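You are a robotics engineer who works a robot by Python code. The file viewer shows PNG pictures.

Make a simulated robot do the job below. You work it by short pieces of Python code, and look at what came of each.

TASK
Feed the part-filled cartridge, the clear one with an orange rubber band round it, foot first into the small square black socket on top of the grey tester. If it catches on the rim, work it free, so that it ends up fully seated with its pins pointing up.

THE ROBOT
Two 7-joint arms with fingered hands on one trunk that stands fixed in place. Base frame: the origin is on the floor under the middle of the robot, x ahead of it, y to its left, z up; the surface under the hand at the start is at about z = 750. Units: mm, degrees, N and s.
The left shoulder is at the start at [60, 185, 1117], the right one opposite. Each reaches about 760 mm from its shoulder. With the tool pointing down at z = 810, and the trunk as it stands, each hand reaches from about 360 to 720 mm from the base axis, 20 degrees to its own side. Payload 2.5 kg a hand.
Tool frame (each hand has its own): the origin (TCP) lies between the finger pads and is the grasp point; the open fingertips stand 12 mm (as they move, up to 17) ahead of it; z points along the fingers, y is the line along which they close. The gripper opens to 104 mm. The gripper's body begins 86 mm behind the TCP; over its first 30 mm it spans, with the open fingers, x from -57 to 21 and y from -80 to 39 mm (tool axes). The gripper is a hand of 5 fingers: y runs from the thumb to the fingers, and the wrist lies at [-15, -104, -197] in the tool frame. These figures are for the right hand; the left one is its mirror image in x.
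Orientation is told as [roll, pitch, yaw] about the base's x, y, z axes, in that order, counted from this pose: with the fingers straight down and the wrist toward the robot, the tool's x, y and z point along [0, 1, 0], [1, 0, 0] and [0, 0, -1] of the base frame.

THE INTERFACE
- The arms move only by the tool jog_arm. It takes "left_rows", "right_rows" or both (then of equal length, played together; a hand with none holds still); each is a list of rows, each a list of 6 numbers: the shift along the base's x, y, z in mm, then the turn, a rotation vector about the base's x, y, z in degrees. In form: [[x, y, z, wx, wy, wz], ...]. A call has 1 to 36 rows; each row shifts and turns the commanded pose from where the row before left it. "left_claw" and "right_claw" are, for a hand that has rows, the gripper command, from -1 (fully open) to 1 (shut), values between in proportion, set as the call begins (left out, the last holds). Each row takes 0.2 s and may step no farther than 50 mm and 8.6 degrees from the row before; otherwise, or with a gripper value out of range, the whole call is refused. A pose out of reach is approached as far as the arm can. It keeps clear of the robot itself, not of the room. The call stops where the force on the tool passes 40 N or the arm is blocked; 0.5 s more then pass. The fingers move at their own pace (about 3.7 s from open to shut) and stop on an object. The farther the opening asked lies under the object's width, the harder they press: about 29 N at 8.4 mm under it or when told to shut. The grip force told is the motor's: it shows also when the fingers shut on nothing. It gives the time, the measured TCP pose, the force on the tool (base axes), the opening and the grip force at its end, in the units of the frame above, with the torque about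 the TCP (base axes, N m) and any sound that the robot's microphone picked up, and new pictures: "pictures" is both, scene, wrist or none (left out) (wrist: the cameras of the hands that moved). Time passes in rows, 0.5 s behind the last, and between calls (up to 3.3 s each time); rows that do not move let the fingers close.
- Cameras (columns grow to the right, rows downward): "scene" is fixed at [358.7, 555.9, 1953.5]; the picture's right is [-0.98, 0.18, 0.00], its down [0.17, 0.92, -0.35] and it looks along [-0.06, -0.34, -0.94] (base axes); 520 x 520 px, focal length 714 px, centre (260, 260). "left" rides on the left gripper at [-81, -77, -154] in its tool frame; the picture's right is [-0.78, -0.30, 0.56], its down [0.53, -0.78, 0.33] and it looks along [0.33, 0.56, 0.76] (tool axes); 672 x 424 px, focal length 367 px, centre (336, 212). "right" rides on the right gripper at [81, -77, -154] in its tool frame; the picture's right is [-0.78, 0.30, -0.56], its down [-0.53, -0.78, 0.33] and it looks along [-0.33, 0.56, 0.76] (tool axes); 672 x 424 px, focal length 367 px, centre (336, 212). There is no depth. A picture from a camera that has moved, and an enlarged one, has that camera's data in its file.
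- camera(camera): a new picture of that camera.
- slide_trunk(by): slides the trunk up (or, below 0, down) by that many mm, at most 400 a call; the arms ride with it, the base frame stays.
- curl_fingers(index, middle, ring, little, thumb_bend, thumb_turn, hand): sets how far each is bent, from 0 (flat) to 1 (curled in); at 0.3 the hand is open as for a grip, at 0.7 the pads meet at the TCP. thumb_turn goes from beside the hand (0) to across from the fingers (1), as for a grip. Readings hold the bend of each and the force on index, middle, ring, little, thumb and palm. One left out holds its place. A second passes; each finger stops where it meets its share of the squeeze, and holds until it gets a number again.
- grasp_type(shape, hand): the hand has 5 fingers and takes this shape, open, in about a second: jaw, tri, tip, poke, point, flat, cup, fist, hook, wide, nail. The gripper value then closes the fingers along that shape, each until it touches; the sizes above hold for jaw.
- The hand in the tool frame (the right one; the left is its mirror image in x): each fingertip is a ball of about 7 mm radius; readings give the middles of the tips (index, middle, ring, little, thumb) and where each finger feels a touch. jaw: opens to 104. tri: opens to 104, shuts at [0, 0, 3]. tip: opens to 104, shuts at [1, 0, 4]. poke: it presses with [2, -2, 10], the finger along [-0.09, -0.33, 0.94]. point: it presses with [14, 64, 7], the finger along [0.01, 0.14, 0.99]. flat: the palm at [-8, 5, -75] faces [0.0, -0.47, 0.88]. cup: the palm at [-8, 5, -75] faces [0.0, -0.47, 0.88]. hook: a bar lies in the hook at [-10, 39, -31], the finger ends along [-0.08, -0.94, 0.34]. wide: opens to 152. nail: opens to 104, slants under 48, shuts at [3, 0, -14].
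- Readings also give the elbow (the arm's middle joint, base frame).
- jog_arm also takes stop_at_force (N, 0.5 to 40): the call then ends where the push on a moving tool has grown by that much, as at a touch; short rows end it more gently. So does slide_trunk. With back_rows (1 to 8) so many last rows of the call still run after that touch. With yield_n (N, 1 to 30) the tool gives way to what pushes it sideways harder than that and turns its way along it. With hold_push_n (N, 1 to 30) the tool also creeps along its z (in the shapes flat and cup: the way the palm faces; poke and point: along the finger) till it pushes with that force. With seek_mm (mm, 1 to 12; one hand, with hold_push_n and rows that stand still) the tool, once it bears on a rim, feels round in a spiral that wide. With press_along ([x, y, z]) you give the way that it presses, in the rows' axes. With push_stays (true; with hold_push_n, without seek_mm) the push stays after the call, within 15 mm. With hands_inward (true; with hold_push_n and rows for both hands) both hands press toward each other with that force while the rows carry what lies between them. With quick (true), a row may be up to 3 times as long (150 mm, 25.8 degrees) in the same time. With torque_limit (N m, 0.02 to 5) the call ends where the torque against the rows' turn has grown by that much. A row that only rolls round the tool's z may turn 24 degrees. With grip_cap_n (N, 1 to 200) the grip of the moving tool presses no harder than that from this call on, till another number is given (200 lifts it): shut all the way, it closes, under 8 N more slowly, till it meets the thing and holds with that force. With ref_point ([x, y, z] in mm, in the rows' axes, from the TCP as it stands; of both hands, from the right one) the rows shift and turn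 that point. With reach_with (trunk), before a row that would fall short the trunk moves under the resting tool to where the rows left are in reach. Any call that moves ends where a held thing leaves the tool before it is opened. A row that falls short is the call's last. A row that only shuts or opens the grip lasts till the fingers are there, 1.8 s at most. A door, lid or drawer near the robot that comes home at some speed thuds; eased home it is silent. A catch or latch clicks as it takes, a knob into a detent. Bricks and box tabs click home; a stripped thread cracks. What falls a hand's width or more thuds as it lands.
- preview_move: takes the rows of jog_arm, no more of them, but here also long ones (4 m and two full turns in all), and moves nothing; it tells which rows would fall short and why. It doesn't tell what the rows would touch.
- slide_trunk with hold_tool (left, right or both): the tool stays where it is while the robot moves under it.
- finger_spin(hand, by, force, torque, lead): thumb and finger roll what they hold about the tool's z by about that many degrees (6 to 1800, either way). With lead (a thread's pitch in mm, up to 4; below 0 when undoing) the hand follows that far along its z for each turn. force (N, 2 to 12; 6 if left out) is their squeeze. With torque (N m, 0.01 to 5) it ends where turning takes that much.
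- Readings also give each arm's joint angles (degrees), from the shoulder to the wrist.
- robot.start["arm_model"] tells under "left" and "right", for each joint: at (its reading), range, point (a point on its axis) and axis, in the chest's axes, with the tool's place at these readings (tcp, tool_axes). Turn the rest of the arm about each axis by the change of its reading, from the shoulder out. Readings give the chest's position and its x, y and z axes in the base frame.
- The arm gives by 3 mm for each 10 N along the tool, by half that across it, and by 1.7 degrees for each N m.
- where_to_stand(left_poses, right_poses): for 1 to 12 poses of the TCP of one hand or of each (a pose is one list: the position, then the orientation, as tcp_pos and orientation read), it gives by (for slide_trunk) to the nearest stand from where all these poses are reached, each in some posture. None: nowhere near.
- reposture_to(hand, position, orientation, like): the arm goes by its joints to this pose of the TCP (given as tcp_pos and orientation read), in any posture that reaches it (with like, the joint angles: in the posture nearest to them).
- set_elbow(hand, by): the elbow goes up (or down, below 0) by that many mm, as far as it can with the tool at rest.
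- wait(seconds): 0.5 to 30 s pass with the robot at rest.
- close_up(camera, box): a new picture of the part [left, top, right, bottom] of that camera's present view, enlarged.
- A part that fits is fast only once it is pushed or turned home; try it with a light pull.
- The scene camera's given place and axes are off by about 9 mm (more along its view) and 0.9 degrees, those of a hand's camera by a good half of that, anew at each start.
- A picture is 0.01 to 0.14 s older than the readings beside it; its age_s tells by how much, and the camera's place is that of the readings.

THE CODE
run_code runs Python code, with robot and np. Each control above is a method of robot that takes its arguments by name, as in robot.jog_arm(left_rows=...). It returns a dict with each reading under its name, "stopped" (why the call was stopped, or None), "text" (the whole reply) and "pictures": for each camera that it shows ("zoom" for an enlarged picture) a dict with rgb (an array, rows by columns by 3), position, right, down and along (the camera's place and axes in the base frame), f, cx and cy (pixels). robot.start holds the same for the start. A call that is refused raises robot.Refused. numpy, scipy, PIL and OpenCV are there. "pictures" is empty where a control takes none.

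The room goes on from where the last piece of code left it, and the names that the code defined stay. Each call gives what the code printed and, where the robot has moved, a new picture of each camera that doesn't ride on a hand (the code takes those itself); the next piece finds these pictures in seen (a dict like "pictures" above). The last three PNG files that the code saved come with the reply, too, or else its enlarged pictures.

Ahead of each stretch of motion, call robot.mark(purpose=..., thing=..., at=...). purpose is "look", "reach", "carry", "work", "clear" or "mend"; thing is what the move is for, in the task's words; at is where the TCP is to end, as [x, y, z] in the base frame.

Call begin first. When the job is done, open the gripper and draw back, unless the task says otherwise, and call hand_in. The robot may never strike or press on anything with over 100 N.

Request:
begin()

```text
The code runs in /workdir/runs/start0.
time: 0.0
left_tcp_pos: [373.3, 380.4, 1001.6]
left_orientation: [-0.1, 0.0, 0.0]
left_force: [0.3, 0.0, 0.0]
left_torque: [0.01, -0.01, -0.04]
left_grip_width: 103.6
left_grip_force: 0.1
left_shape: jaw
left_bend: [0.3, 0.3, 0.3, 0.3, 0.3, 0.97]
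left_finger forces: [0.0, 0.1, 0.0, 0.2, 0.1, 0.0]
left_fingertips: [[-5.7, 57.7, 2.8], [10.7, 59.2, 3.5], [28.3, 59.9, 0.0], [42.5, 57.5, -19.5], [0.4, -58.6, 1.9]]
left_joint angles: [-7.1, 71.7, 40.3, 117.9, 76.0, -91.6, 15.4]
left_elbow: [69.1, 449.1, 1042.0]
right_tcp_pos: [438.7, 61.7, 1004.8]
right_orientation: [-0.1, 0.0, -0.1]
right_force: [0.2, -0.2, 0.0]
right_torque: [-0.02, -0.03, 0.02]
right_grip_width: 103.8
right_grip_force: 0.1
right_shape: jaw
right_bend: [0.3, 0.3, 0.3, 0.3, 0.3, 0.97]
right_finger forces: [0.0, 0.1, 0.0, 0.0, 0.0, 0.1]
right_fingertips: [[5.8, 57.7, 3.1], [-10.9, 58.6, 3.9], [-27.6, 59.0, 0.6], [-43.4, 56.4, -19.8], [0.1, -59.1, 2.2]]
right_joint angles: [106.4, 10.5, -89.3, 100.9, -110.4, 90.9, -89.8]
right_elbow: [318.2, -213.7, 1191.0]
trunk travel left (down, up): [-512.0, 428.0]
chest position: [0.1, 1.0, 1116.9]
chest axes: [[1.0, 0.0004, 0.0], [-0.0004, 1.0, 0.0], [0.0, 0.0, 1.0]]
at 0 s; pictures: scene
```

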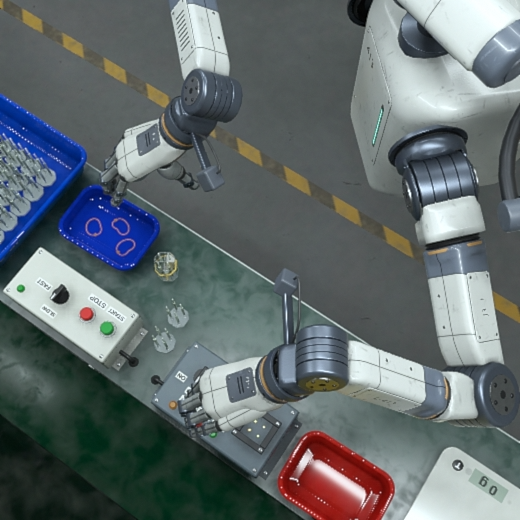

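```python
from PIL import Image
import json
print({k:v for k,v in robot.start.items() if k not in('pictures','text')})
def save(p,name): Image.fromarray(p['rgb']).save(name)
z=robot.close_up(camera='scene',box=[130,230,230,370])
print(z['text'])
pz=z['pictures']['zoom']; print({k:v for k,v in pz.items() if k!='rgb'},pz['rgb'].shape)
save(pz,'z1.png')
L0=robot.camera(camera='left')['pictures']['left']; save(L0,'L0.png')
R0=robot.camera(camera='right')['pictures']['right']; save(R0,'R0.png')
print({k:v for k,v in L0.items() if k!='rgb'});print({k:v for k,v in R0.items() if k!='rgb'})
```

```text
{'stopped': None, 'time': 0.0, 'left_tcp_pos': [373.3, 380.4, 1001.6], 'left_orientation': [-0.1, 0.0, 0.0], 'left_force': [0.3, 0.0, 0.0], 'left_torque': [0.01, -0.01, -0.04], 'left_grip_width': 103.6, 'left_grip_force': 0.1, 'left_shape': 'jaw', 'left_bend': [0.3, 0.3, 0.3, 0.3, 0.3, 0.97], 'left_finger forces': [0.0, 0.1, 0.0, 0.2, 0.1, 0.0], 'left_fingertips': [[-5.7, 57.7, 2.8], [10.7, 59.2, 3.5], [28.3, 59.9, 0.0], [42.5, 57.5, -19.5], [0.4, -58.6, 1.9]], 'left_joint angles': [-7.1, 71.7, 40.3, 117.9, 76.0, -91.6, 15.4], 'left_elbow': [69.1, 449.1, 1042.0], 'right_tcp_pos': [438.7, 61.7, 1004.8], 'right_orientation': [-0.1, 0.0, -0.1], 'right_force': [0.2, -0.2, 0.0], 'right_torque': [-0.02, -0.03, 0.02], 'right_grip_width': 103.8, 'right_grip_force': 0.1, 'right_shape': 'jaw', 'right_bend': [0.3, 0.3, 0.3, 0.3, 0.3, 0.97], 'right_finger forces': [0.0, 0.1, 0.0, 0.0, 0.0, 0.1], 'right_fingertips': [[5.8, 57.7, 3.1], [-10.9, 58.6, 3.9], [-27.6, 59.0, 0.6], [-43.4, 56.4, -19.8], [0.1, -59.1, 2.2]], 'right_joint angles': [106.4, 10.5, -89.3, 100.9, -110.4, 90.9, -89.8], 'right_elbow': [318.2, -213.7, 1191.0], 'trunk travel left (down, up)': [-512.0, 428.0], 'chest position': [0.1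, 1.0, 1116.9], 'chest axes': [[1.0, 0.0004, 0.0], [-0.0004, 1.0, 0.0], [0.0, 0.0, 1.0]], 'arm_model': {'left': {'at': [-7.09, 71.66, 40.35, 117.94, 76.03, -91.56, 15.35], 'range': [[-66.0, 170.0], [-23.0, 147.0], [-147.0, 147.0], [2.0, 144.0], [-164.0, 164.0], [-115.0, 115.0], [-172.0, 172.0]], 'point': [[60.0, 126.2, 0.0], [60.0, 185.0, 0.0], [56.9, 261.9, -25.3], [66.2, 445.4, -74.0], [136.0, 442.0, -24.6], [269.1, 395.2, 81.8], [302.2, 395.2, 37.9]], 'axis': [[0.0, -1.0, 0.0], [0.9924, 0.0, -0.1235], [0.0388, -0.9492, 0.3123], [0.5532, -0.2398, -0.7978], [-0.7534, 0.2648, -0.6019], [-0.2116, -0.9643, -0.1594], [-0.6018, 0.0, 0.7986]], 'slides': [False, False, False, False, False, False, False], 'tcp': [373.6, 380.2, -115.4], 'tool_axes': [[0.0001, 1.0, 0.0001], [1.0, -0.0001, 0.0], [0.0, 0.0001, -1.0]]}, 'right': {'at': [106.45, 10.46, -89.26, 100.92, -110.4, 90.86, -89.77], 'range': [[-66.0, 170.0], [-23.0, 147.0], [-147.0, 147.0], [2.0, 144.0], [-164.0, 164.0], [-115.0, 115.0], [-172.0, 172.0]], 'point': [[60.0, -126.2, 0.0], [60.0, -185.0, 0.0], [136.4, -199.7, 22.6], [318.1, -214.4, 76.5], [336.3, -131.0, 83.0], [334.3, 45.8, 84.8], [367.4, 45.7, 40.8]], 'axis': [[0.0, -1.0, 0.0], [0.2832, 0.0, -0.9591], [0.9431, -0.1816, 0.2784], [-0.2854, -0.0128, 0.9583], [-0.0112, 0.9999, 0.01], [-0.7988, -0.0029, -0.6016], [0.6016, -0.0003, -0.7988]], 'slides': [False, False, False, False, False, False, False], 'tcp': [438.7, 60.7, -112.5], 'tool_axes': [[0.001, 1.0, 0.0004], [1.0, -0.001, -0.0002], [-0.0002, 0.0004, -1.0]]}}}
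3.71 times; it has an f, cx and cy of its own
{'position': array([ 358.7,  555.9, 1953.5]), 'right': array([-0.9834,  0.1814,  0.    ]), 'down': array([ 0.1699,  0.9213, -0.3498]), 'along': array([-0.0634, -0.344 , -0.9368]), 'f': 2653.3, 'cx': 557.1, 'cy': 111.4, 'age_s': 0.076} (520, 520, 3)
{'position': array([ 298. ,  299.9, 1156.3]), 'right': array([-0.2979, -0.7765, -0.5553]), 'down': array([-0.7769,  0.5352, -0.3314]), 'along': array([ 0.5546,  0.3328, -0.7627]), 'f': 366.9, 'cx': 336.0, 'cy': 212.0, 'age_s': 0.028}
{'position': array([ 361.5,  142.7, 1159.1]), 'right': array([ 0.2966, -0.7771,  0.5552]), 'down': array([-0.7771, -0.5343, -0.3327]), 'along': array([ 0.5551, -0.3327, -0.7623]), 'f': 366.9, 'cx': 336.0, 'cy': 212.0, 'age_s': 0.043}
at 0 s; pictures: z1.png, L0.png, R0.png
```

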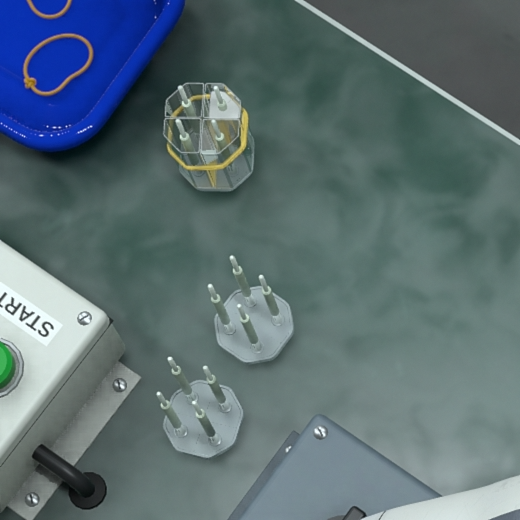

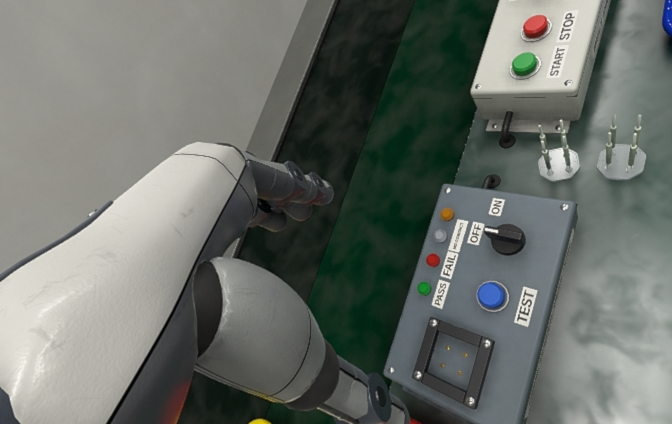

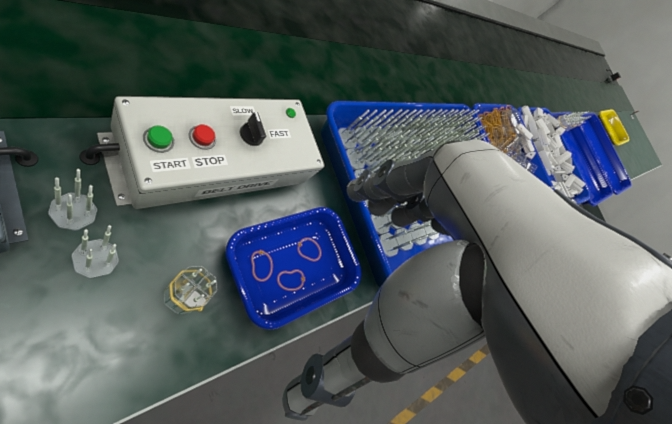

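```python
def zoom(cam,box,name):
    p=robot.close_up(camera=cam,box=box)['pictures']['zoom']; save(p,name); return p
ZL=zoom('left',[395,300,515,420],'ZL.png')
ZR=zoom('right',[150,250,230,330],'ZR.png')
ZS=zoom('scene',[140,240,195,295],'ZS.png')
for p in (ZL,ZR,ZS): print({k:v for k,v in p.items() if k!='rgb'},p['rgb'].shape)
```

```text
{'position': array([ 298. ,  299.9, 1156.3]), 'right': array([-0.2979, -0.7765, -0.5553]), 'down': array([-0.7769,  0.5352, -0.3314]), 'along': array([ 0.5546,  0.3328, -0.7627]), 'f': 1296.3, 'cx': -84.5, 'cy': -310.9, 'age_s': 0.028} (424, 672, 3)
{'position': array([ 361.5,  142.7, 1159.1]), 'right': array([ 0.2966, -0.7771,  0.5552]), 'down': array([-0.7771, -0.5343, -0.3327]), 'along': array([ 0.5551, -0.3327, -0.7623]), 'f': 1944.5, 'cx': 1109.8, 'cy': -201.4, 'age_s': 0.043} (424, 672, 3)
{'position': array([ 358.7,  555.9, 1953.5]), 'right': array([-0.9834,  0.1814,  0.    ]), 'down': array([ 0.1699,  0.9213, -0.3498]), 'along': array([-0.0634, -0.344 , -0.9368]), 'f': 6753.8, 'cx': 1134.5, 'cy': 189.1, 'age_s': 0.076} (520, 520, 3)
at 0 s; pictures: ZL.png, ZR.png, ZS.png
```

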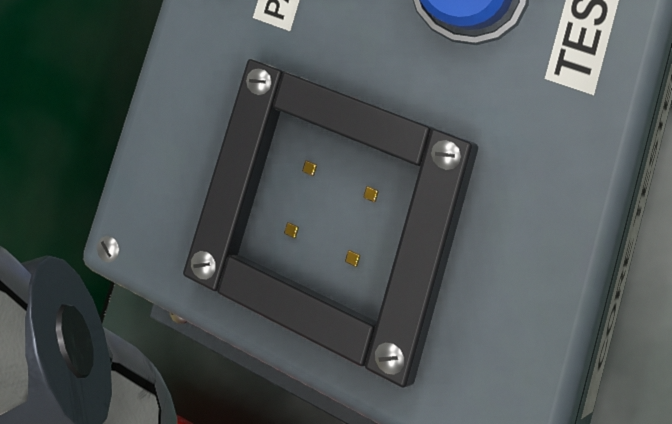

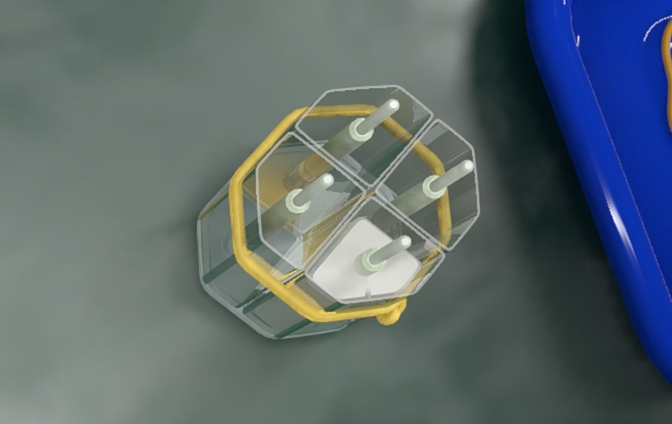

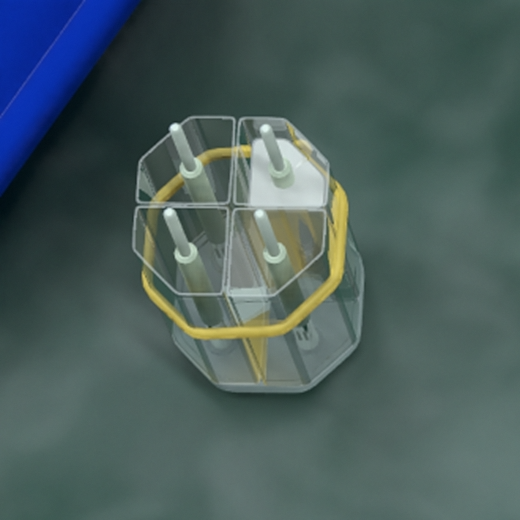

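```python
def ray(p,u,v):
    d=p['along']+p['right']*(u-p['cx'])/p['f']+p['down']*(v-p['cy'])/p['f']
    return np.array(p['position'],float), d/np.linalg.norm(d)
def tri(obs):
    A=np.zeros((3,3));b=np.zeros(3);rs=[]
    for p,u,v in obs:
        o,d=ray(p,u,v);M=np.eye(3)-np.outer(d,d);A+=M;b+=M@o;rs.append((o,M))
    x=np.linalg.solve(A,b)
    return x,[float(np.linalg.norm(M@(x-o))) for o,M in rs]
def onz(p,u,v,z):
    o,d=ray(p,u,v);return o+d*(z-o[2])/d[2]
def proj(p,X):
    d=np.array(X,float)-p['position'];z=d@p['along']
    return np.stack([p['cx']+p['f']*(d@p['right'])/z,p['cy']+p['f']*(d@p['down'])/z],-1)
np.set_printoptions(precision=2,suppress=True)
for a,b in [((266,129),(406,242)),((175,128),(468,165)),((170,213),(394,103)),((261,214),(328,179)),((280,173),(372,260)),((191,172),(434,187)),((186,253),(361,129)),((274,254),(297,202)),((232,207),(370,192))]:
    print(tri([(ZS,*a),(ZR,*b)]))
S0=robot.start['pictures']['scene']
ZS2=zoom('scene',[215,390,305,480],'ZS2.png')
ZL2=zoom('left',[525,100,665,190],'ZL2.png')
ZR2=zoom('right',[20,160,140,285],'ZR2.png')
```

```text
(array([441.08,  93.14, 821.43]), [10.250059813797812, 10.250059813797856])
(array([455.92,  91.84, 827.53]), [10.101034387993597, 10.101034387993497])
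(array([459.7 , 106.85, 824.5 ]), [10.289213814604786, 10.289213814604961])
(array([444.72, 108.56, 818.92]), [10.286362928053611, 10.286362928053828])
(array([441.76,  92.49, 796.75]), [10.405172919120893, 10.405172919120862])
(array([456.73,  90.9 , 802.76]), [10.471601456798156, 10.471601456798053])
(array([460.07, 106.27, 801.16]), [10.291041388688317, 10.291041388688507])
(array([445.19, 107.91, 795.09]), [10.11871526132654, 10.118715261326644])
(array([450.66,  99.55, 802.44]), [10.3085728967885, 10.308572896788608])
at 0 s; pictures: ZS2.png, ZL2.png, ZR2.png
```

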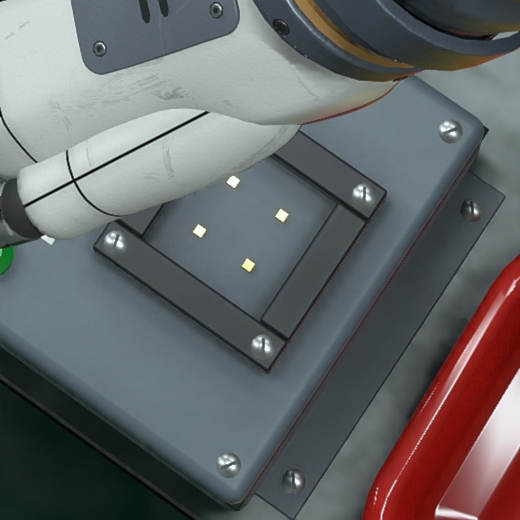

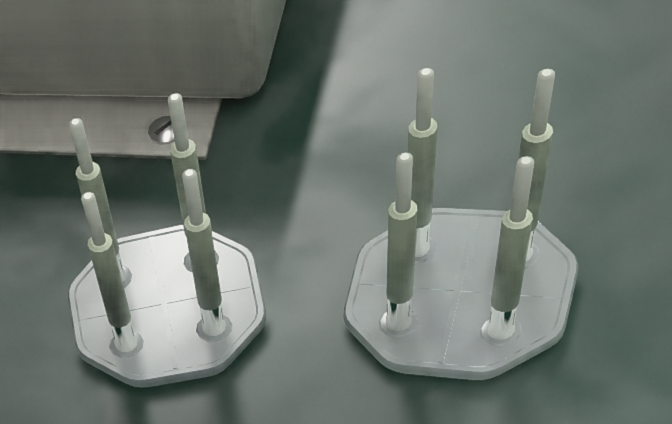

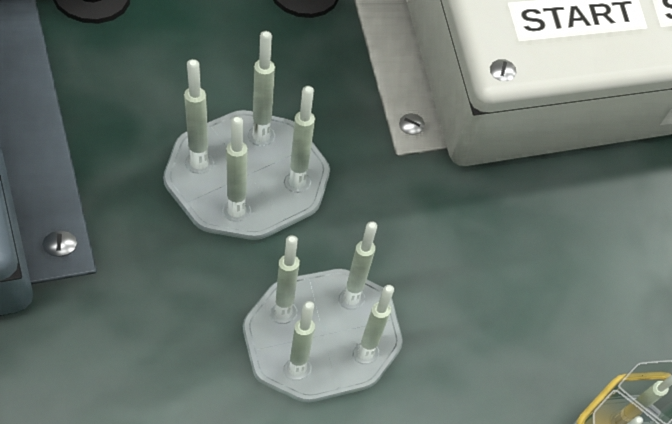

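```python
ZS3=zoom('scene',[115,285,215,385],'ZS3.png')
ZL3=zoom('left',[420,60,660,230],'ZL3.png')
ZS4=zoom('scene',[0,235,150,385],'ZS4.png')
```

```text
at 0 s; pictures: ZS3.png, ZL3.png, ZS4.png
```

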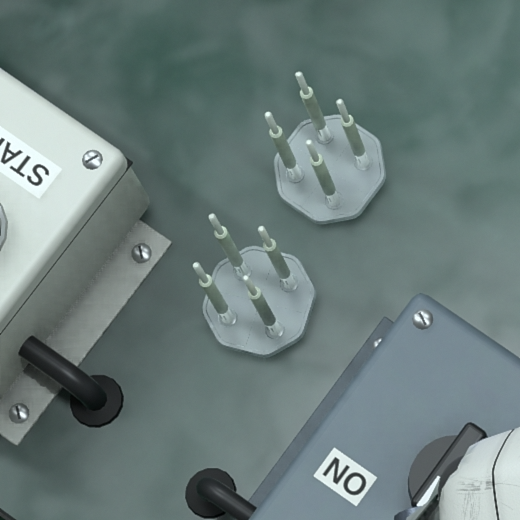

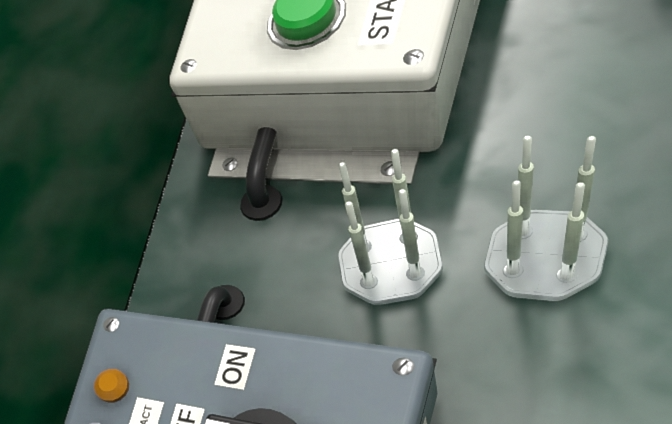

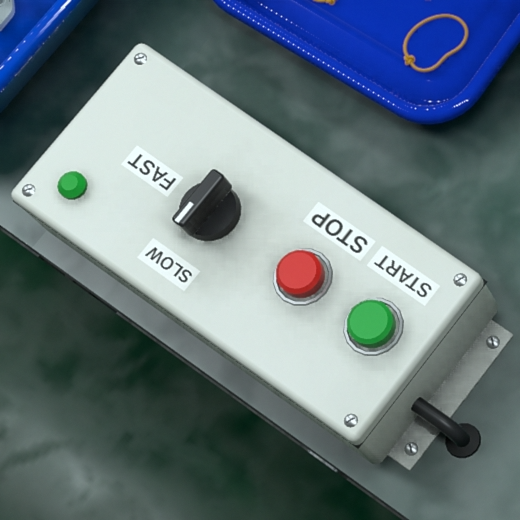

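```python
ZR3=zoom('right',[90,80,340,225],'ZR3.png')
ZL4=zoom('left',[370,170,600,424],'ZL4.png')
ZS5=zoom('scene',[140,330,310,500],'ZS5.png')
```

```text
at 0 s; pictures: ZR3.png, ZL4.png, ZS5.png
```

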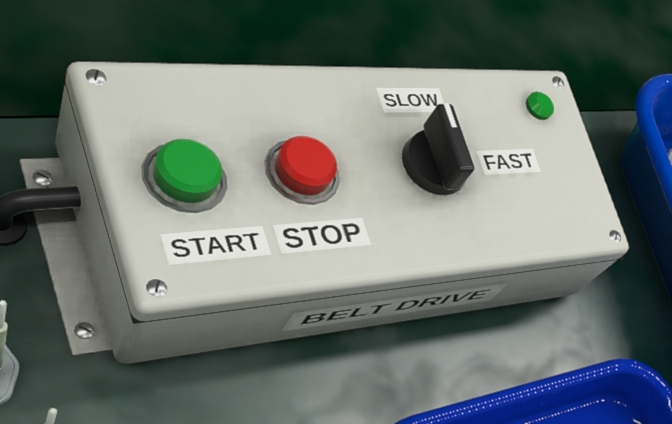

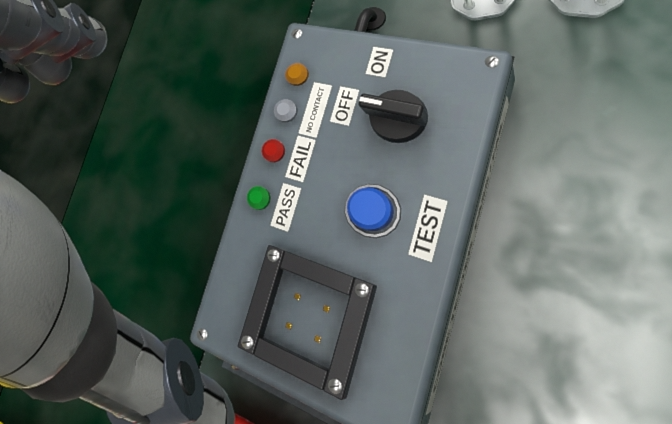

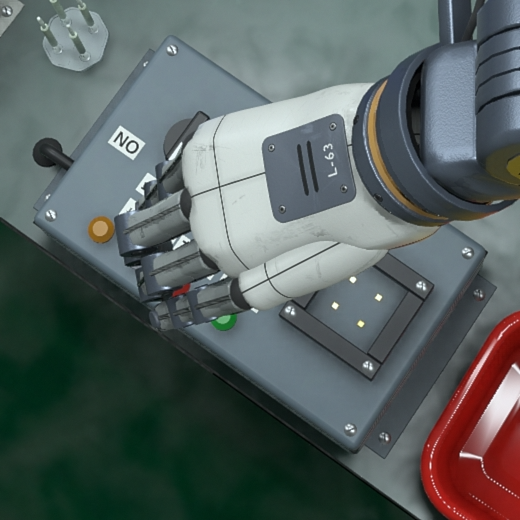

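```python
from scipy.optimize import least_squares
from scipy.spatial.transform import Rotation as Rot
for p in (ZS,ZS2,ZS3,ZS4,ZS5,S0,pz): p['cam']='S'
for p in (ZL,ZL2,ZL3,ZL4,L0): p['cam']='L'
for p in (ZR,ZR2,ZR3,R0): p['cam']='R'
OBS={
'cb1':[(ZS3,92,159),(ZS4,460,280),(ZL3,413,57),(ZR3,156,288),(ZR2,503,70)],
'cb2':[(ZS4,351,420),(ZL3,189,66),(ZR3,96,77)],
'cb3':[(ZS4,28,190),(ZR3,558,82)],
'cb4':[(ZS4,140,59),(ZR3,616,236)],
'f1':[(ZS3,141,253),(ZS4,492,342),(ZL2,163,129),(ZR3,84,330),(ZR2,412,124)],
'f2':[(ZS3,19,412),(ZS4,412,449),(ZL3,230,164),(ZR3,42,178)],
't1':[(ZS3,422,319),(ZS5,172,49),(ZL3,403,367),(ZL4,492,62)],
't2':[(ZS5,50,215),(ZL3,111,325),(ZL4,297,34)],
't3':[(ZS2,229,465),(ZL,108,247)],
's1':[(ZL,258,80),(ZS2,114,239)],'s2':[(ZL,203,264),(ZS2,262,345)],'s3':[(ZL,389,358),(ZS2,363,193)],
'c1':[(ZL,309,168),(ZS2,200,231)],'c2':[(ZL,291,230),(ZS2,248,265)],'c3':[(ZL,353,258),(ZS2,282,215)],'c4':[(ZL,371,194),(ZS2,234,181)],
'pB1':[(ZS3,298,75),(ZL2,546,75),(ZR2,388,290)],
'pB2':[(ZS3,268,115),(ZL2,426,75),(ZR2,371,227)],
'pB3':[(ZS3,309,143),(ZL2,405,159),(ZR2,292,241)],
'pB4':[(ZS3,340,102),(ZL2,526,163),(ZR2,307,306)],
'pA1':[(ZS3,212,217),(ZL2,175,99),(ZR2,308,91)],
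'pA2':[(ZS3,197,266),(ZL2,76,124),(ZR2,265,36)],
'pA3':[(ZS3,247,279),(ZL2,88,198),(ZR2,193,64)],
'pA4':[(ZS3,262,229),(ZL2,190,175),(ZR2,237,122)],
'pC1':[(ZS,266,129),(ZR,406,242)],'pC2':[(ZS,175,128),(ZR,468,165)],'pC3':[(ZS,170,213),(ZR,394,103)],'pC4':[(ZS,261,214),(ZR,328,179)],
}
GROUPS=[['cb1','cb2','cb3','cb4'],['f1','f2'],['t1','t2','t3'],['s1','s2','s3'],['c1','c2','c3','c4'],[k for k in OBS if k[0]=='p']]
CAL={c:np.zeros(6) for c in 'SLR'}
def corr(p,cal=None):
    e=(cal or CAL)[p['cam']]
    R=np.stack([p['right'],p['down'],p['along']],1)
    R2=R@Rot.from_rotvec(np.radians(e[3:])).as_matrix()
    q=dict(p);q['position']=p['position']+R@e[:3];q['right'],q['down'],q['along']=R2.T
    return q
def bundle():
    names=list(OBS);X0=np.array([tri([(corr(p),u,v) for p,u,v in OBS[n]])[0] for n in names])
    def un(x): return {c:x[6*i:6*i+6] for i,c in enumerate('SLR')},dict(zip(names,x[18:].reshape(-1,3)))
    def res(x):
        cal,X=un(x);r=[];cache={}
        for n in names:
            for p,u,v in OBS[n]:
                if id(p) not in cache: cache[id(p)]=corr(p,cal)
                r+=list((proj(cache[id(p)],X[n])-[u,v])/1.0)
        for g in GROUPS:
            zs=np.array([X[n][2] for n in g]);r+=list((zs-zs.mean())/0.15)
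        r+=list(cal['S']/[5,5,8,.52,.52,.52])+list(cal['L']/[3,3,3,.3,.3,.3])+list(cal['R']/[3,3,3,.3,.3,.3])
        return np.array(r)
    s=least_squares(res,np.r_[CAL['S'],CAL['L'],CAL['R'],X0.ravel()])
    cal,X=un(s.x);C=np.linalg.inv(s.jac.T@s.jac);sd=np.sqrt(np.diag(C))
    return cal,X,s,un(sd)
cal,X,s,(sc,sX)=bundle();CAL.update(cal)
print(cal,sc,np.sqrt(np.mean(s.fun**2)),np.abs(s.fun).max())
for n in X: print(n,X[n],sX[n])
```

```text
{'S': array([ 0.51, -3.34, -2.04,  0.29, -0.65,  0.13]), 'L': array([-0.44, -2.63,  5.05, -0.39,  0.14, -0.03]), 'R': array([-0.51,  2.71, -4.24,  0.15, -0.16,  0.32])} {'S': array([3.71, 3.85, 7.57, 0.2 , 0.2 , 0.2 ]), 'L': array([2.13, 2.19, 2.09, 0.19, 0.18, 0.18]), 'R': array([2.26, 2.19, 2.21, 0.19, 0.19, 0.19])} 0.44522979936568013 1.6848008514211295
cb1 [519.26 182.84 811.88] [2.88 2.47 4.26]
cb2 [578.19 241.89 811.9 ] [3.26 2.46 4.26]
cb3 [722.01  98.8  811.88] [4.39 3.05 4.26]
cb4 [663.01  39.58 811.88] [3.96 3.3  4.26]
f1 [515.03 199.93 755.79] [2.95 2.51 4.8 ]
f2 [560.89 246.19 755.81] [3.24 2.51 4.8 ]
t1 [423.68 249.86 795.92] [2.49 2.36 4.37]
t2 [500.25 326.77 795.91] [2.87 2.5  4.37]
t3 [363.5  462.72 795.91] [2.45 3.06 4.37]
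s1 [383.44 399.72 806.55] [2.42 2.7  4.29]
s2 [348.71 434.36 806.51] [2.4  2.88 4.29]
s3 [314.18 399.74 806.54] [2.36 2.69 4.29]
c1 [360.18 400.36 796.79] [2.39 2.71 4.38]
c2 [348.69 411.78 796.79] [2.39 2.77 4.38]
c3 [337.11 400.11 796.78] [2.38 2.71 4.38]
c4 [348.59 388.67 796.79] [2.37 2.65 4.38]
pB1 [448.98 171.12 824.82] [2.54 2.44 4.09]
pB2 [460.32 182.69 824.81] [2.59 2.41 4.09]
pB3 [448.85 194.12 824.8 ] [2.53 2.38 4.09]
pB4 [437.25 182.67 824.87] [2.49 2.4  4.09]
pA1 [482.37 212.61 824.82] [2.69 2.37 4.09]
pA2 [489.13 227.5  824.84] [2.72 2.35 4.09]
pA3 [474.41 234.38 824.82] [2.65 2.34 4.09]
pA4 [467.44 219.43 824.82] [2.61 2.35 4.09]
pC1 [445.15  88.85 824.82] [2.57 2.79 4.09]
pC2 [461.25  85.79 824.84] [2.64 2.81 4.09]
pC3 [464.48 101.8  824.87] [2.64 2.73 4.09]
pC4 [448.37 104.94 824.85] [2.57 2.7  4.09]
at 0 s; pictures: none, as the robot has not moved
```

```python
cS,cR,cL,cS2=corr(ZS),corr(ZR),corr(ZL),corr(ZS2)
for nm,a,b in [('collar',(280,173),(372,260)),('collar',(191,172),(434,187)),('centre top',(232,207),(370,192)),('corner +x-y a',(189,118),(479,213)),('corner +x-y b',(139,163),(469,143)),('+x+y a',(135,249),(397,86)),('+x+y b',(182,294),(329,90)),('-x+y a',(274,295),(257,167)),('-x+y b',(324,250),(262,241))]:
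    print(nm,tri([(cS,*a),(cR,*b)]))
print('base ZS');
for a in [(218,391),(307,392),(360,346),(364,268),(174,343)]: print(onz(cS,*a,752))
print('base ZR')
for a in [(197,222),(203,286),(274,338),(340,328)]: print(onz(cR,*a,752))
print('socket outer top')
for a in [(248,59),(183,273),(404,386),(472,140)]: print(onz(cL,*a,805.5))
print('socket inner top')
for a in [(273,108),(228,254),(377,326),(420,165)]: print(onz(cL,*a,805.5))
print('scene')
for a in [(93,249),(268,370),(386,191),(143,235),(260,318),(338,199)]: print(onz(cS2,*a,805.5))
ZLa=zoom('left',[415,318,495,404],'ZLa.png');ZLa['cam']='L'
ZSa=zoom('scene',[228,405,286,460],'ZSa.png');ZSa['cam']='S'
def big(p,name,box=None,k=2):
    im=Image.fromarray(p['rgb'])
    if box: im=im.crop(box)
    im.resize((im.width*k,im.height*k),Image.LANCZOS).save(name)
big(ZLa,'ZLa.png');big(ZSa,'ZSa.png');big(ZR,'ZRb.png',(170,60,510,360),3)
```

```text
collar (array([445.52,  88.98, 803.02]), [0.04063697970598453, 0.04063697970579608])
collar (array([461.63,  85.67, 802.87]), [0.04362969879248176, 0.04362969879253739])
centre top (array([454.69,  95.55, 806.91]), [0.08927354653898323, 0.0892735465390703])
corner +x-y a (array([460.08,  77.  , 807.24]), [0.1343934787210847, 0.13439347872108098])
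corner +x-y b (array([470.03,  84.68, 808.53]), [0.23010302830360838, 0.23010302830351528])
+x+y a (array([473.07, 100.78, 807.91]), [0.06147833349696241, 0.06147833349692685])
+x+y b (array([466.12, 110.91, 808.63]), [0.439587796497651, 0.43958779649759433])
-x+y a (array([449.45, 114.23, 808.03]), [0.002821792944549589, 0.0028217929445989373])
-x+y b (array([439.26, 107.17, 807.54]), [0.12001349141336376, 0.12001349141335833])
base ZS
[466.93 109.99 752.  ]
[450.41 113.27 752.  ]
[439.27 105.98 752.  ]
[436.32  90.53 752.  ]
[473.87  98.91 752.  ]
base ZR
[449.93 113.86 752.  ]
[440.   106.75 752.  ]
[437.08  90.4  752.  ]
[443.93  80.33 752.  ]
socket outer top
[389.58 400.32 805.5 ]
[348.79 440.77 805.5 ]
[307.88 399.73 805.5 ]
[349.3  358.47 805.5 ]
socket inner top
[375.65 399.82 805.5 ]
[348.51 427.2  805.5 ]
[321.12 399.47 805.5 ]
[349.   372.41 805.5 ]
scene
[389.75 400.96 805.5 ]
[348.47 441.14 805.5 ]
[308.04 400.14 805.5 ]
[375.66 399.74 805.5 ]
[348.15 427.28 805.5 ]
[321.4  399.88 805.5 ]
at 0 s; pictures: ZLa.png, ZSa.png, ZRb.png
```

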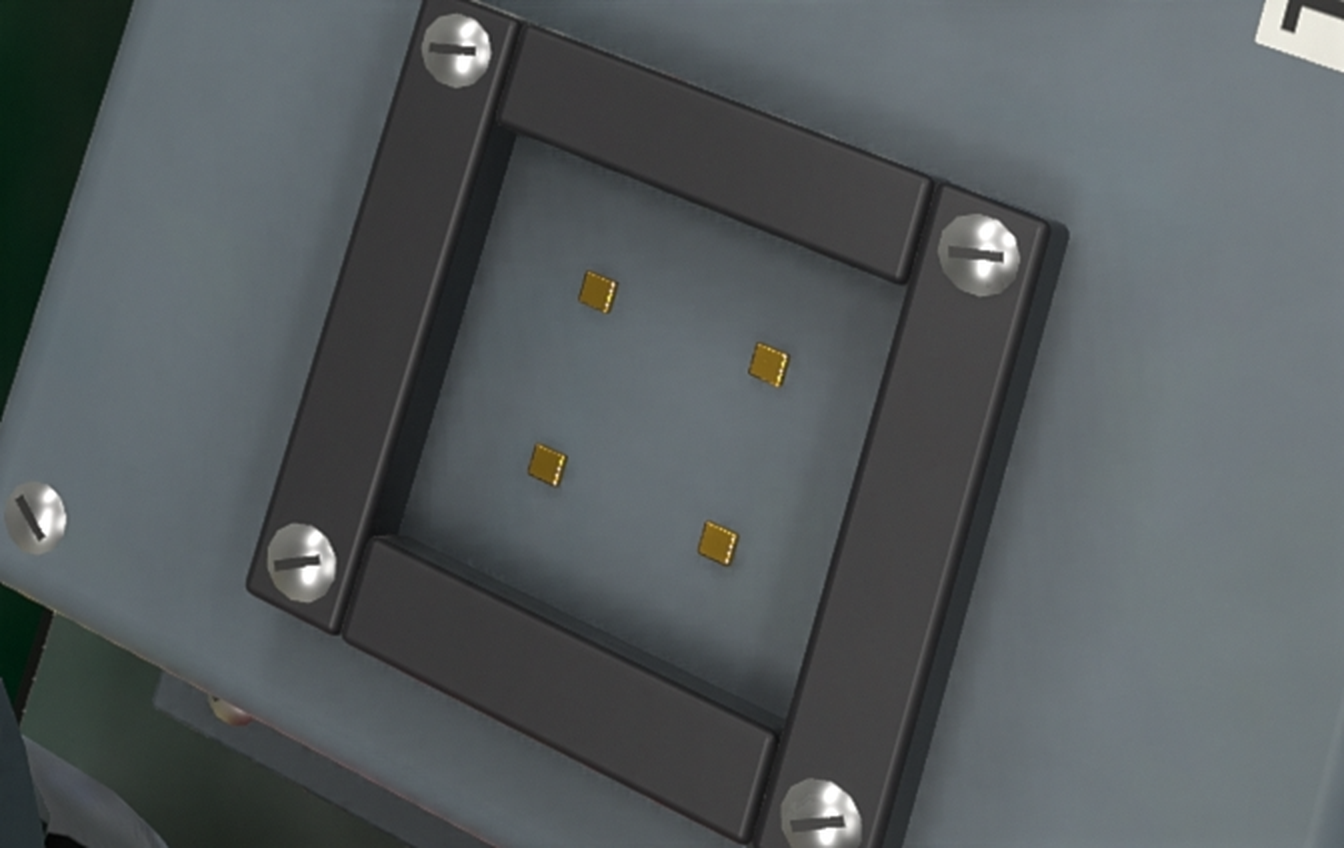

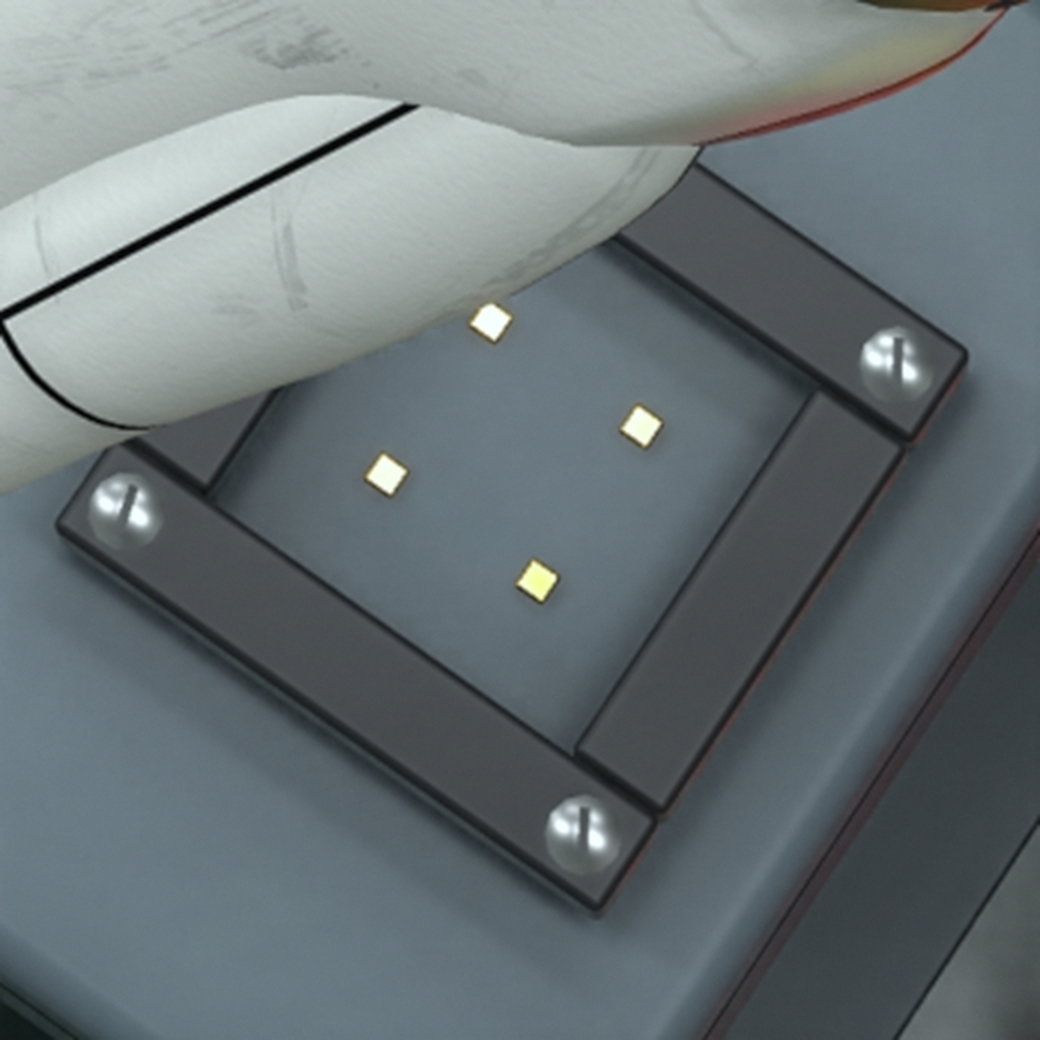

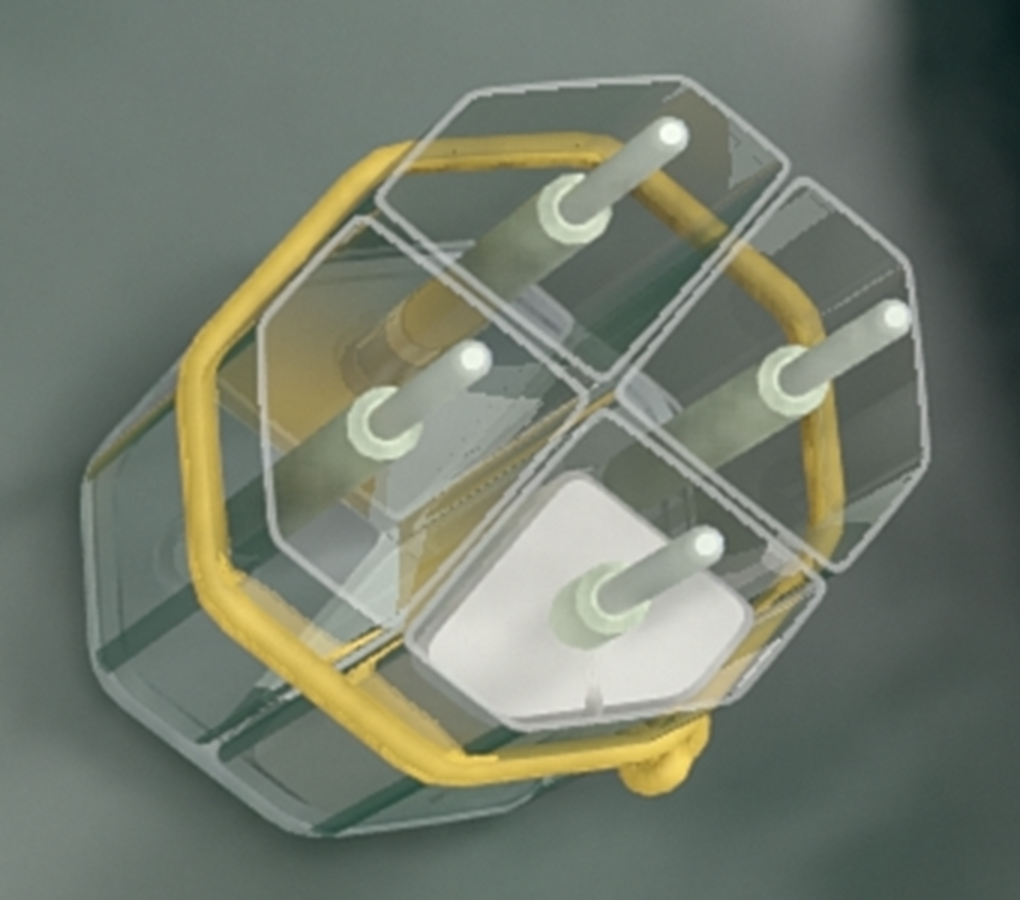

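```python
print('band',tri([(cS,274,333),(cR,236,183)]),tri([(cS,186,331),(cR,298,112)]))
print('tray', [onz(cR,525,0,z) for z in (770,785)],[onz(cR,600,240,z) for z in (770,785)],[onz(cR,670,380,z) for z in (770,785)])
print(onz(cS,70,90,775),onz(cS,0,197,775))
def bez(P,n,ease=True):
    P=[np.array(p,float) for p in P];ts=np.linspace(0,1,n+1)
    if ease: ts=0.5*ts+0.5*(3*ts**2-2*ts**3)
    out=[]
    for t in ts:
        Q=P
        while len(Q)>1: Q=[a+(b-a)*t for a,b in zip(Q[:-1],Q[1:])]
        out.append(Q[0])
    return np.array(out),ts
def rows_of(P,n,rv=(0,0,0)):
    pts,ts=bez(P,n);return np.c_[np.diff(pts,axis=0),np.outer(np.diff(ts),rv)].tolist()
p0=robot.start['left_tcp_pos']
rows=rows_of([p0,[420,250,880],[453,98,860]],13,(0,0,-56))
print(np.array(rows))
print(robot.preview_move(left_rows=rows+[[2,-3,-60,0,0,0],[0,0,95,0,0,0],[-106,305,0,0,0,56],[0,0,-52,0,0,0]])['text'])
```

```text
band (array([451.57, 113.8 , 786.57]), [0.6854876880174734, 0.6854876880174551]) (array([467.33, 111.06, 788.04]), [0.7196912368041423, 0.719691236804053])
tray [array([514.11,  82.46, 770.  ]), array([508.08,  84.79, 785.  ])] [array([477.22,  45.71, 770.  ]), array([472.61,  49.44, 785.  ])] [array([458.72,  19.91, 770.  ]), array([454.82,  24.63, 785.  ])]
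[484.4   53.76 775.  ] [500.01  72.79 775.  ]
[[  4.35 -12.27 -11.18   0.     0.    -2.63]
 [  5.65 -16.35 -14.08   0.     0.    -3.47]
 [  6.63 -19.82 -15.84   0.     0.    -4.15]
 [  7.31 -22.66 -16.54   0.     0.    -4.69]
 [  7.69 -24.84 -16.29   0.     0.    -5.07]
 [  7.79 -26.35 -15.24   0.     0.    -5.3 ]
 [  7.65 -27.12 -13.6    0.     0.    -5.38]
 [  7.3  -27.13 -11.57   0.     0.    -5.3 ]
 [  6.75 -26.31  -9.37   0.     0.    -5.07]
 [  6.04 -24.65  -7.18   0.     0.    -4.69]
 [  5.19 -22.09  -5.17   0.     0.    -4.15]
 [  4.22 -18.61  -3.46   0.     0.    -3.47]
 [  3.12 -14.2   -2.1    0.     0.    -2.63]]
every row is in reach
left fingertips at the last pose, as now bent (base frame): [[407.0, 394.0, 840.0], [408.0, 411.0, 839.0], [409.0, 428.0, 843.0], [406.0, 443.0, 862.0], [290.0, 400.0, 841.0]]
at 0 s; pictures: scene
```

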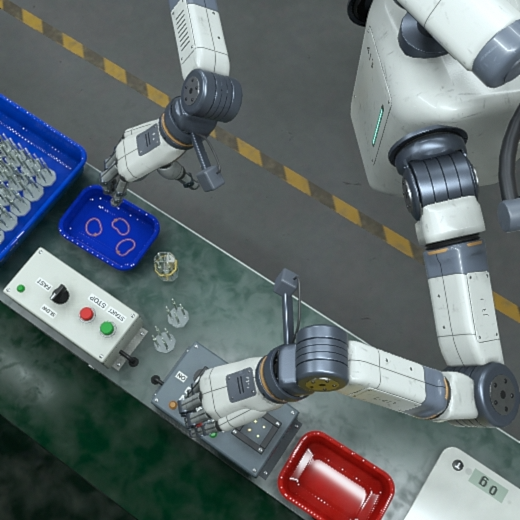

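```python
robot.mark(purpose='reach',thing='part-filled cartridge',at=[455,95,800])
r=robot.grasp_type(shape='tri',hand='left')
print(r['left_fingertips'],r['left_bend'],r['left_grip_width'])
r=robot.jog_arm(left_rows=rows,left_claw=-0.25,pictures='wrist')
print(r['text'])
L1=r['pictures']['left'];L1['cam']='L';save(L1,'L1.png')
```

```text
[[-8.0, 58.3, 3.2], [8.7, 59.3, 4.5], [25.2, -8.3, -49.8], [36.2, -9.2, -56.9], [0.4, -58.6, 1.9]] [0.31, 0.3, 0.92, 0.92, 0.3, 0.97] 101.8
time: 4.1
left_tcp_pos: [452.7, 97.9, 860.9]
left_orientation: [-0.1, 0.1, -56.2]
left_force: [0.3, 0.2, 0.4]
left_torque: [0.01, 0.0, -0.03]
left_grip_width: 65.2
left_grip_force: 0.0
left_shape: tri
left_bend: [0.45, 0.45, 0.95, 0.96, 0.45, 0.99]
left_finger forces: [0.0, 0.0, 0.0, 0.0, 0.0, 0.0]
left_fingertips: [[-9.1, 40.0, 3.8], [9.0, 39.6, 4.0], [24.5, -7.3, -55.3], [36.4, -8.2, -61.5], [-0.4, -39.9, 2.9]]
left_joint angles: [42.2, 39.1, -37.9, 105.2, 66.2, -76.8, -12.8]
left_elbow: [219.9, 347.4, 968.4]
right_tcp_pos: [438.6, 61.8, 1004.8]
right_orientation: [-0.1, 0.0, -0.1]
right_force: [-0.3, 0.2, -0.2]
right_torque: [-0.02, -0.03, 0.0]
right_grip_width: 103.8
right_grip_force: 0.1
right_shape: jaw
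right_bend: [0.3, 0.3, 0.3, 0.3, 0.3, 0.97]
right_finger forces: [0.0, 0.0, 0.1, 0.0, 0.1, 0.0]
right_fingertips: [[5.8, 57.7, 3.1], [-10.9, 58.6, 3.9], [-27.6, 59.0, 0.6], [-43.4, 56.4, -19.8], [0.1, -59.1, 2.2]]
right_joint angles: [106.4, 10.4, -89.4, 101.0, -110.5, 90.8, -89.7]
right_elbow: [318.2, -213.7, 1191.0]
left joints allow a turn about the tool's z of: [120.0, -60.0]
trunk travel left (down, up): [-512.0, 428.0]
chest position: [-0.2, -0.7, 1119.0]
chest axes: [[1.0, 0.0, 0.0], [0.0, 1.0, 0.0], [0.0, 0.0, 1.0]]
at 4 s; pictures: scene, L1.png
```

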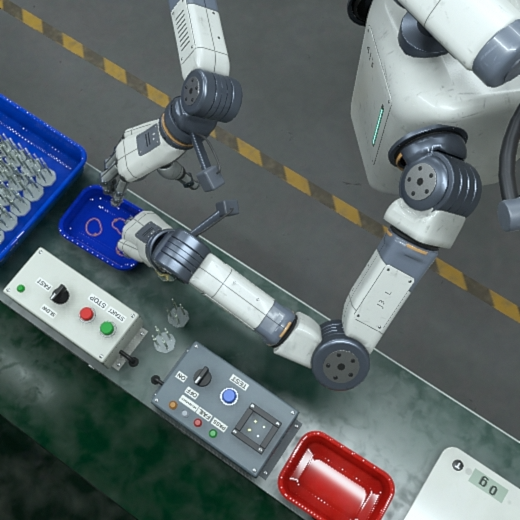

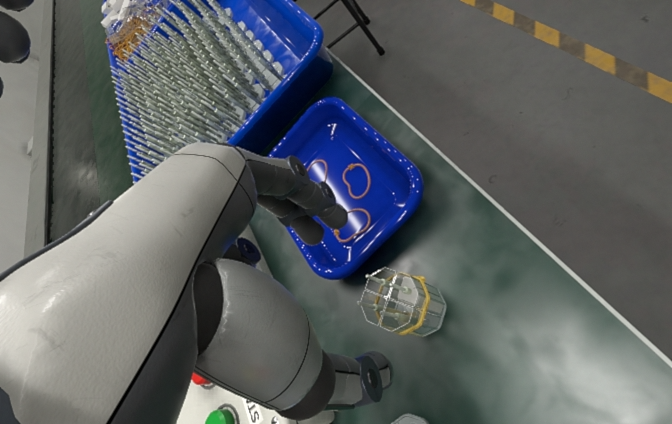

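```python
from PIL import ImageDraw
r1=r
def zm(cam,box):
    p=robot.close_up(camera=cam,box=box)['pictures']['zoom'];p['cam']=cam[0].upper();return p
def show(p,name,pts=(),lines=(),k=2,box=None):
    im=Image.fromarray(p['rgb']);im=im.resize((im.width*k,im.height*k),Image.LANCZOS);d=ImageDraw.Draw(im);c=corr(p)
    for P in pts:
        u,v=proj(c,P)*k;d.ellipse([u-3,v-3,u+3,v+3],outline=(255,0,0))
    for Ls in lines:
        d.line([tuple(q) for q in proj(c,np.array(Ls))*k],fill=(255,0,0),width=1)
    if box: im=im.crop([b*k for b in box])
    im.save(name)
Z1=zm('left',[330,255,470,345]);show(Z1,'Z1.png',[X['pC%d'%i] for i in (1,2,3,4)])
ZS6=zm('scene',[215,385,305,475]);show(ZS6,'ZS6.png',[X[k] for k in ('s1','s2','s3','c1','c2','c3','c4','t3')])
Z1b=zm('left',[260,90,430,285]);show(Z1b,'Z1b.png')
ZR5=zm('right',[220,200,370,335]);ZS7=zm('scene',[55,175,165,275])
```

```text
at 4 s; pictures: Z1.png, ZS6.png, Z1b.png
```

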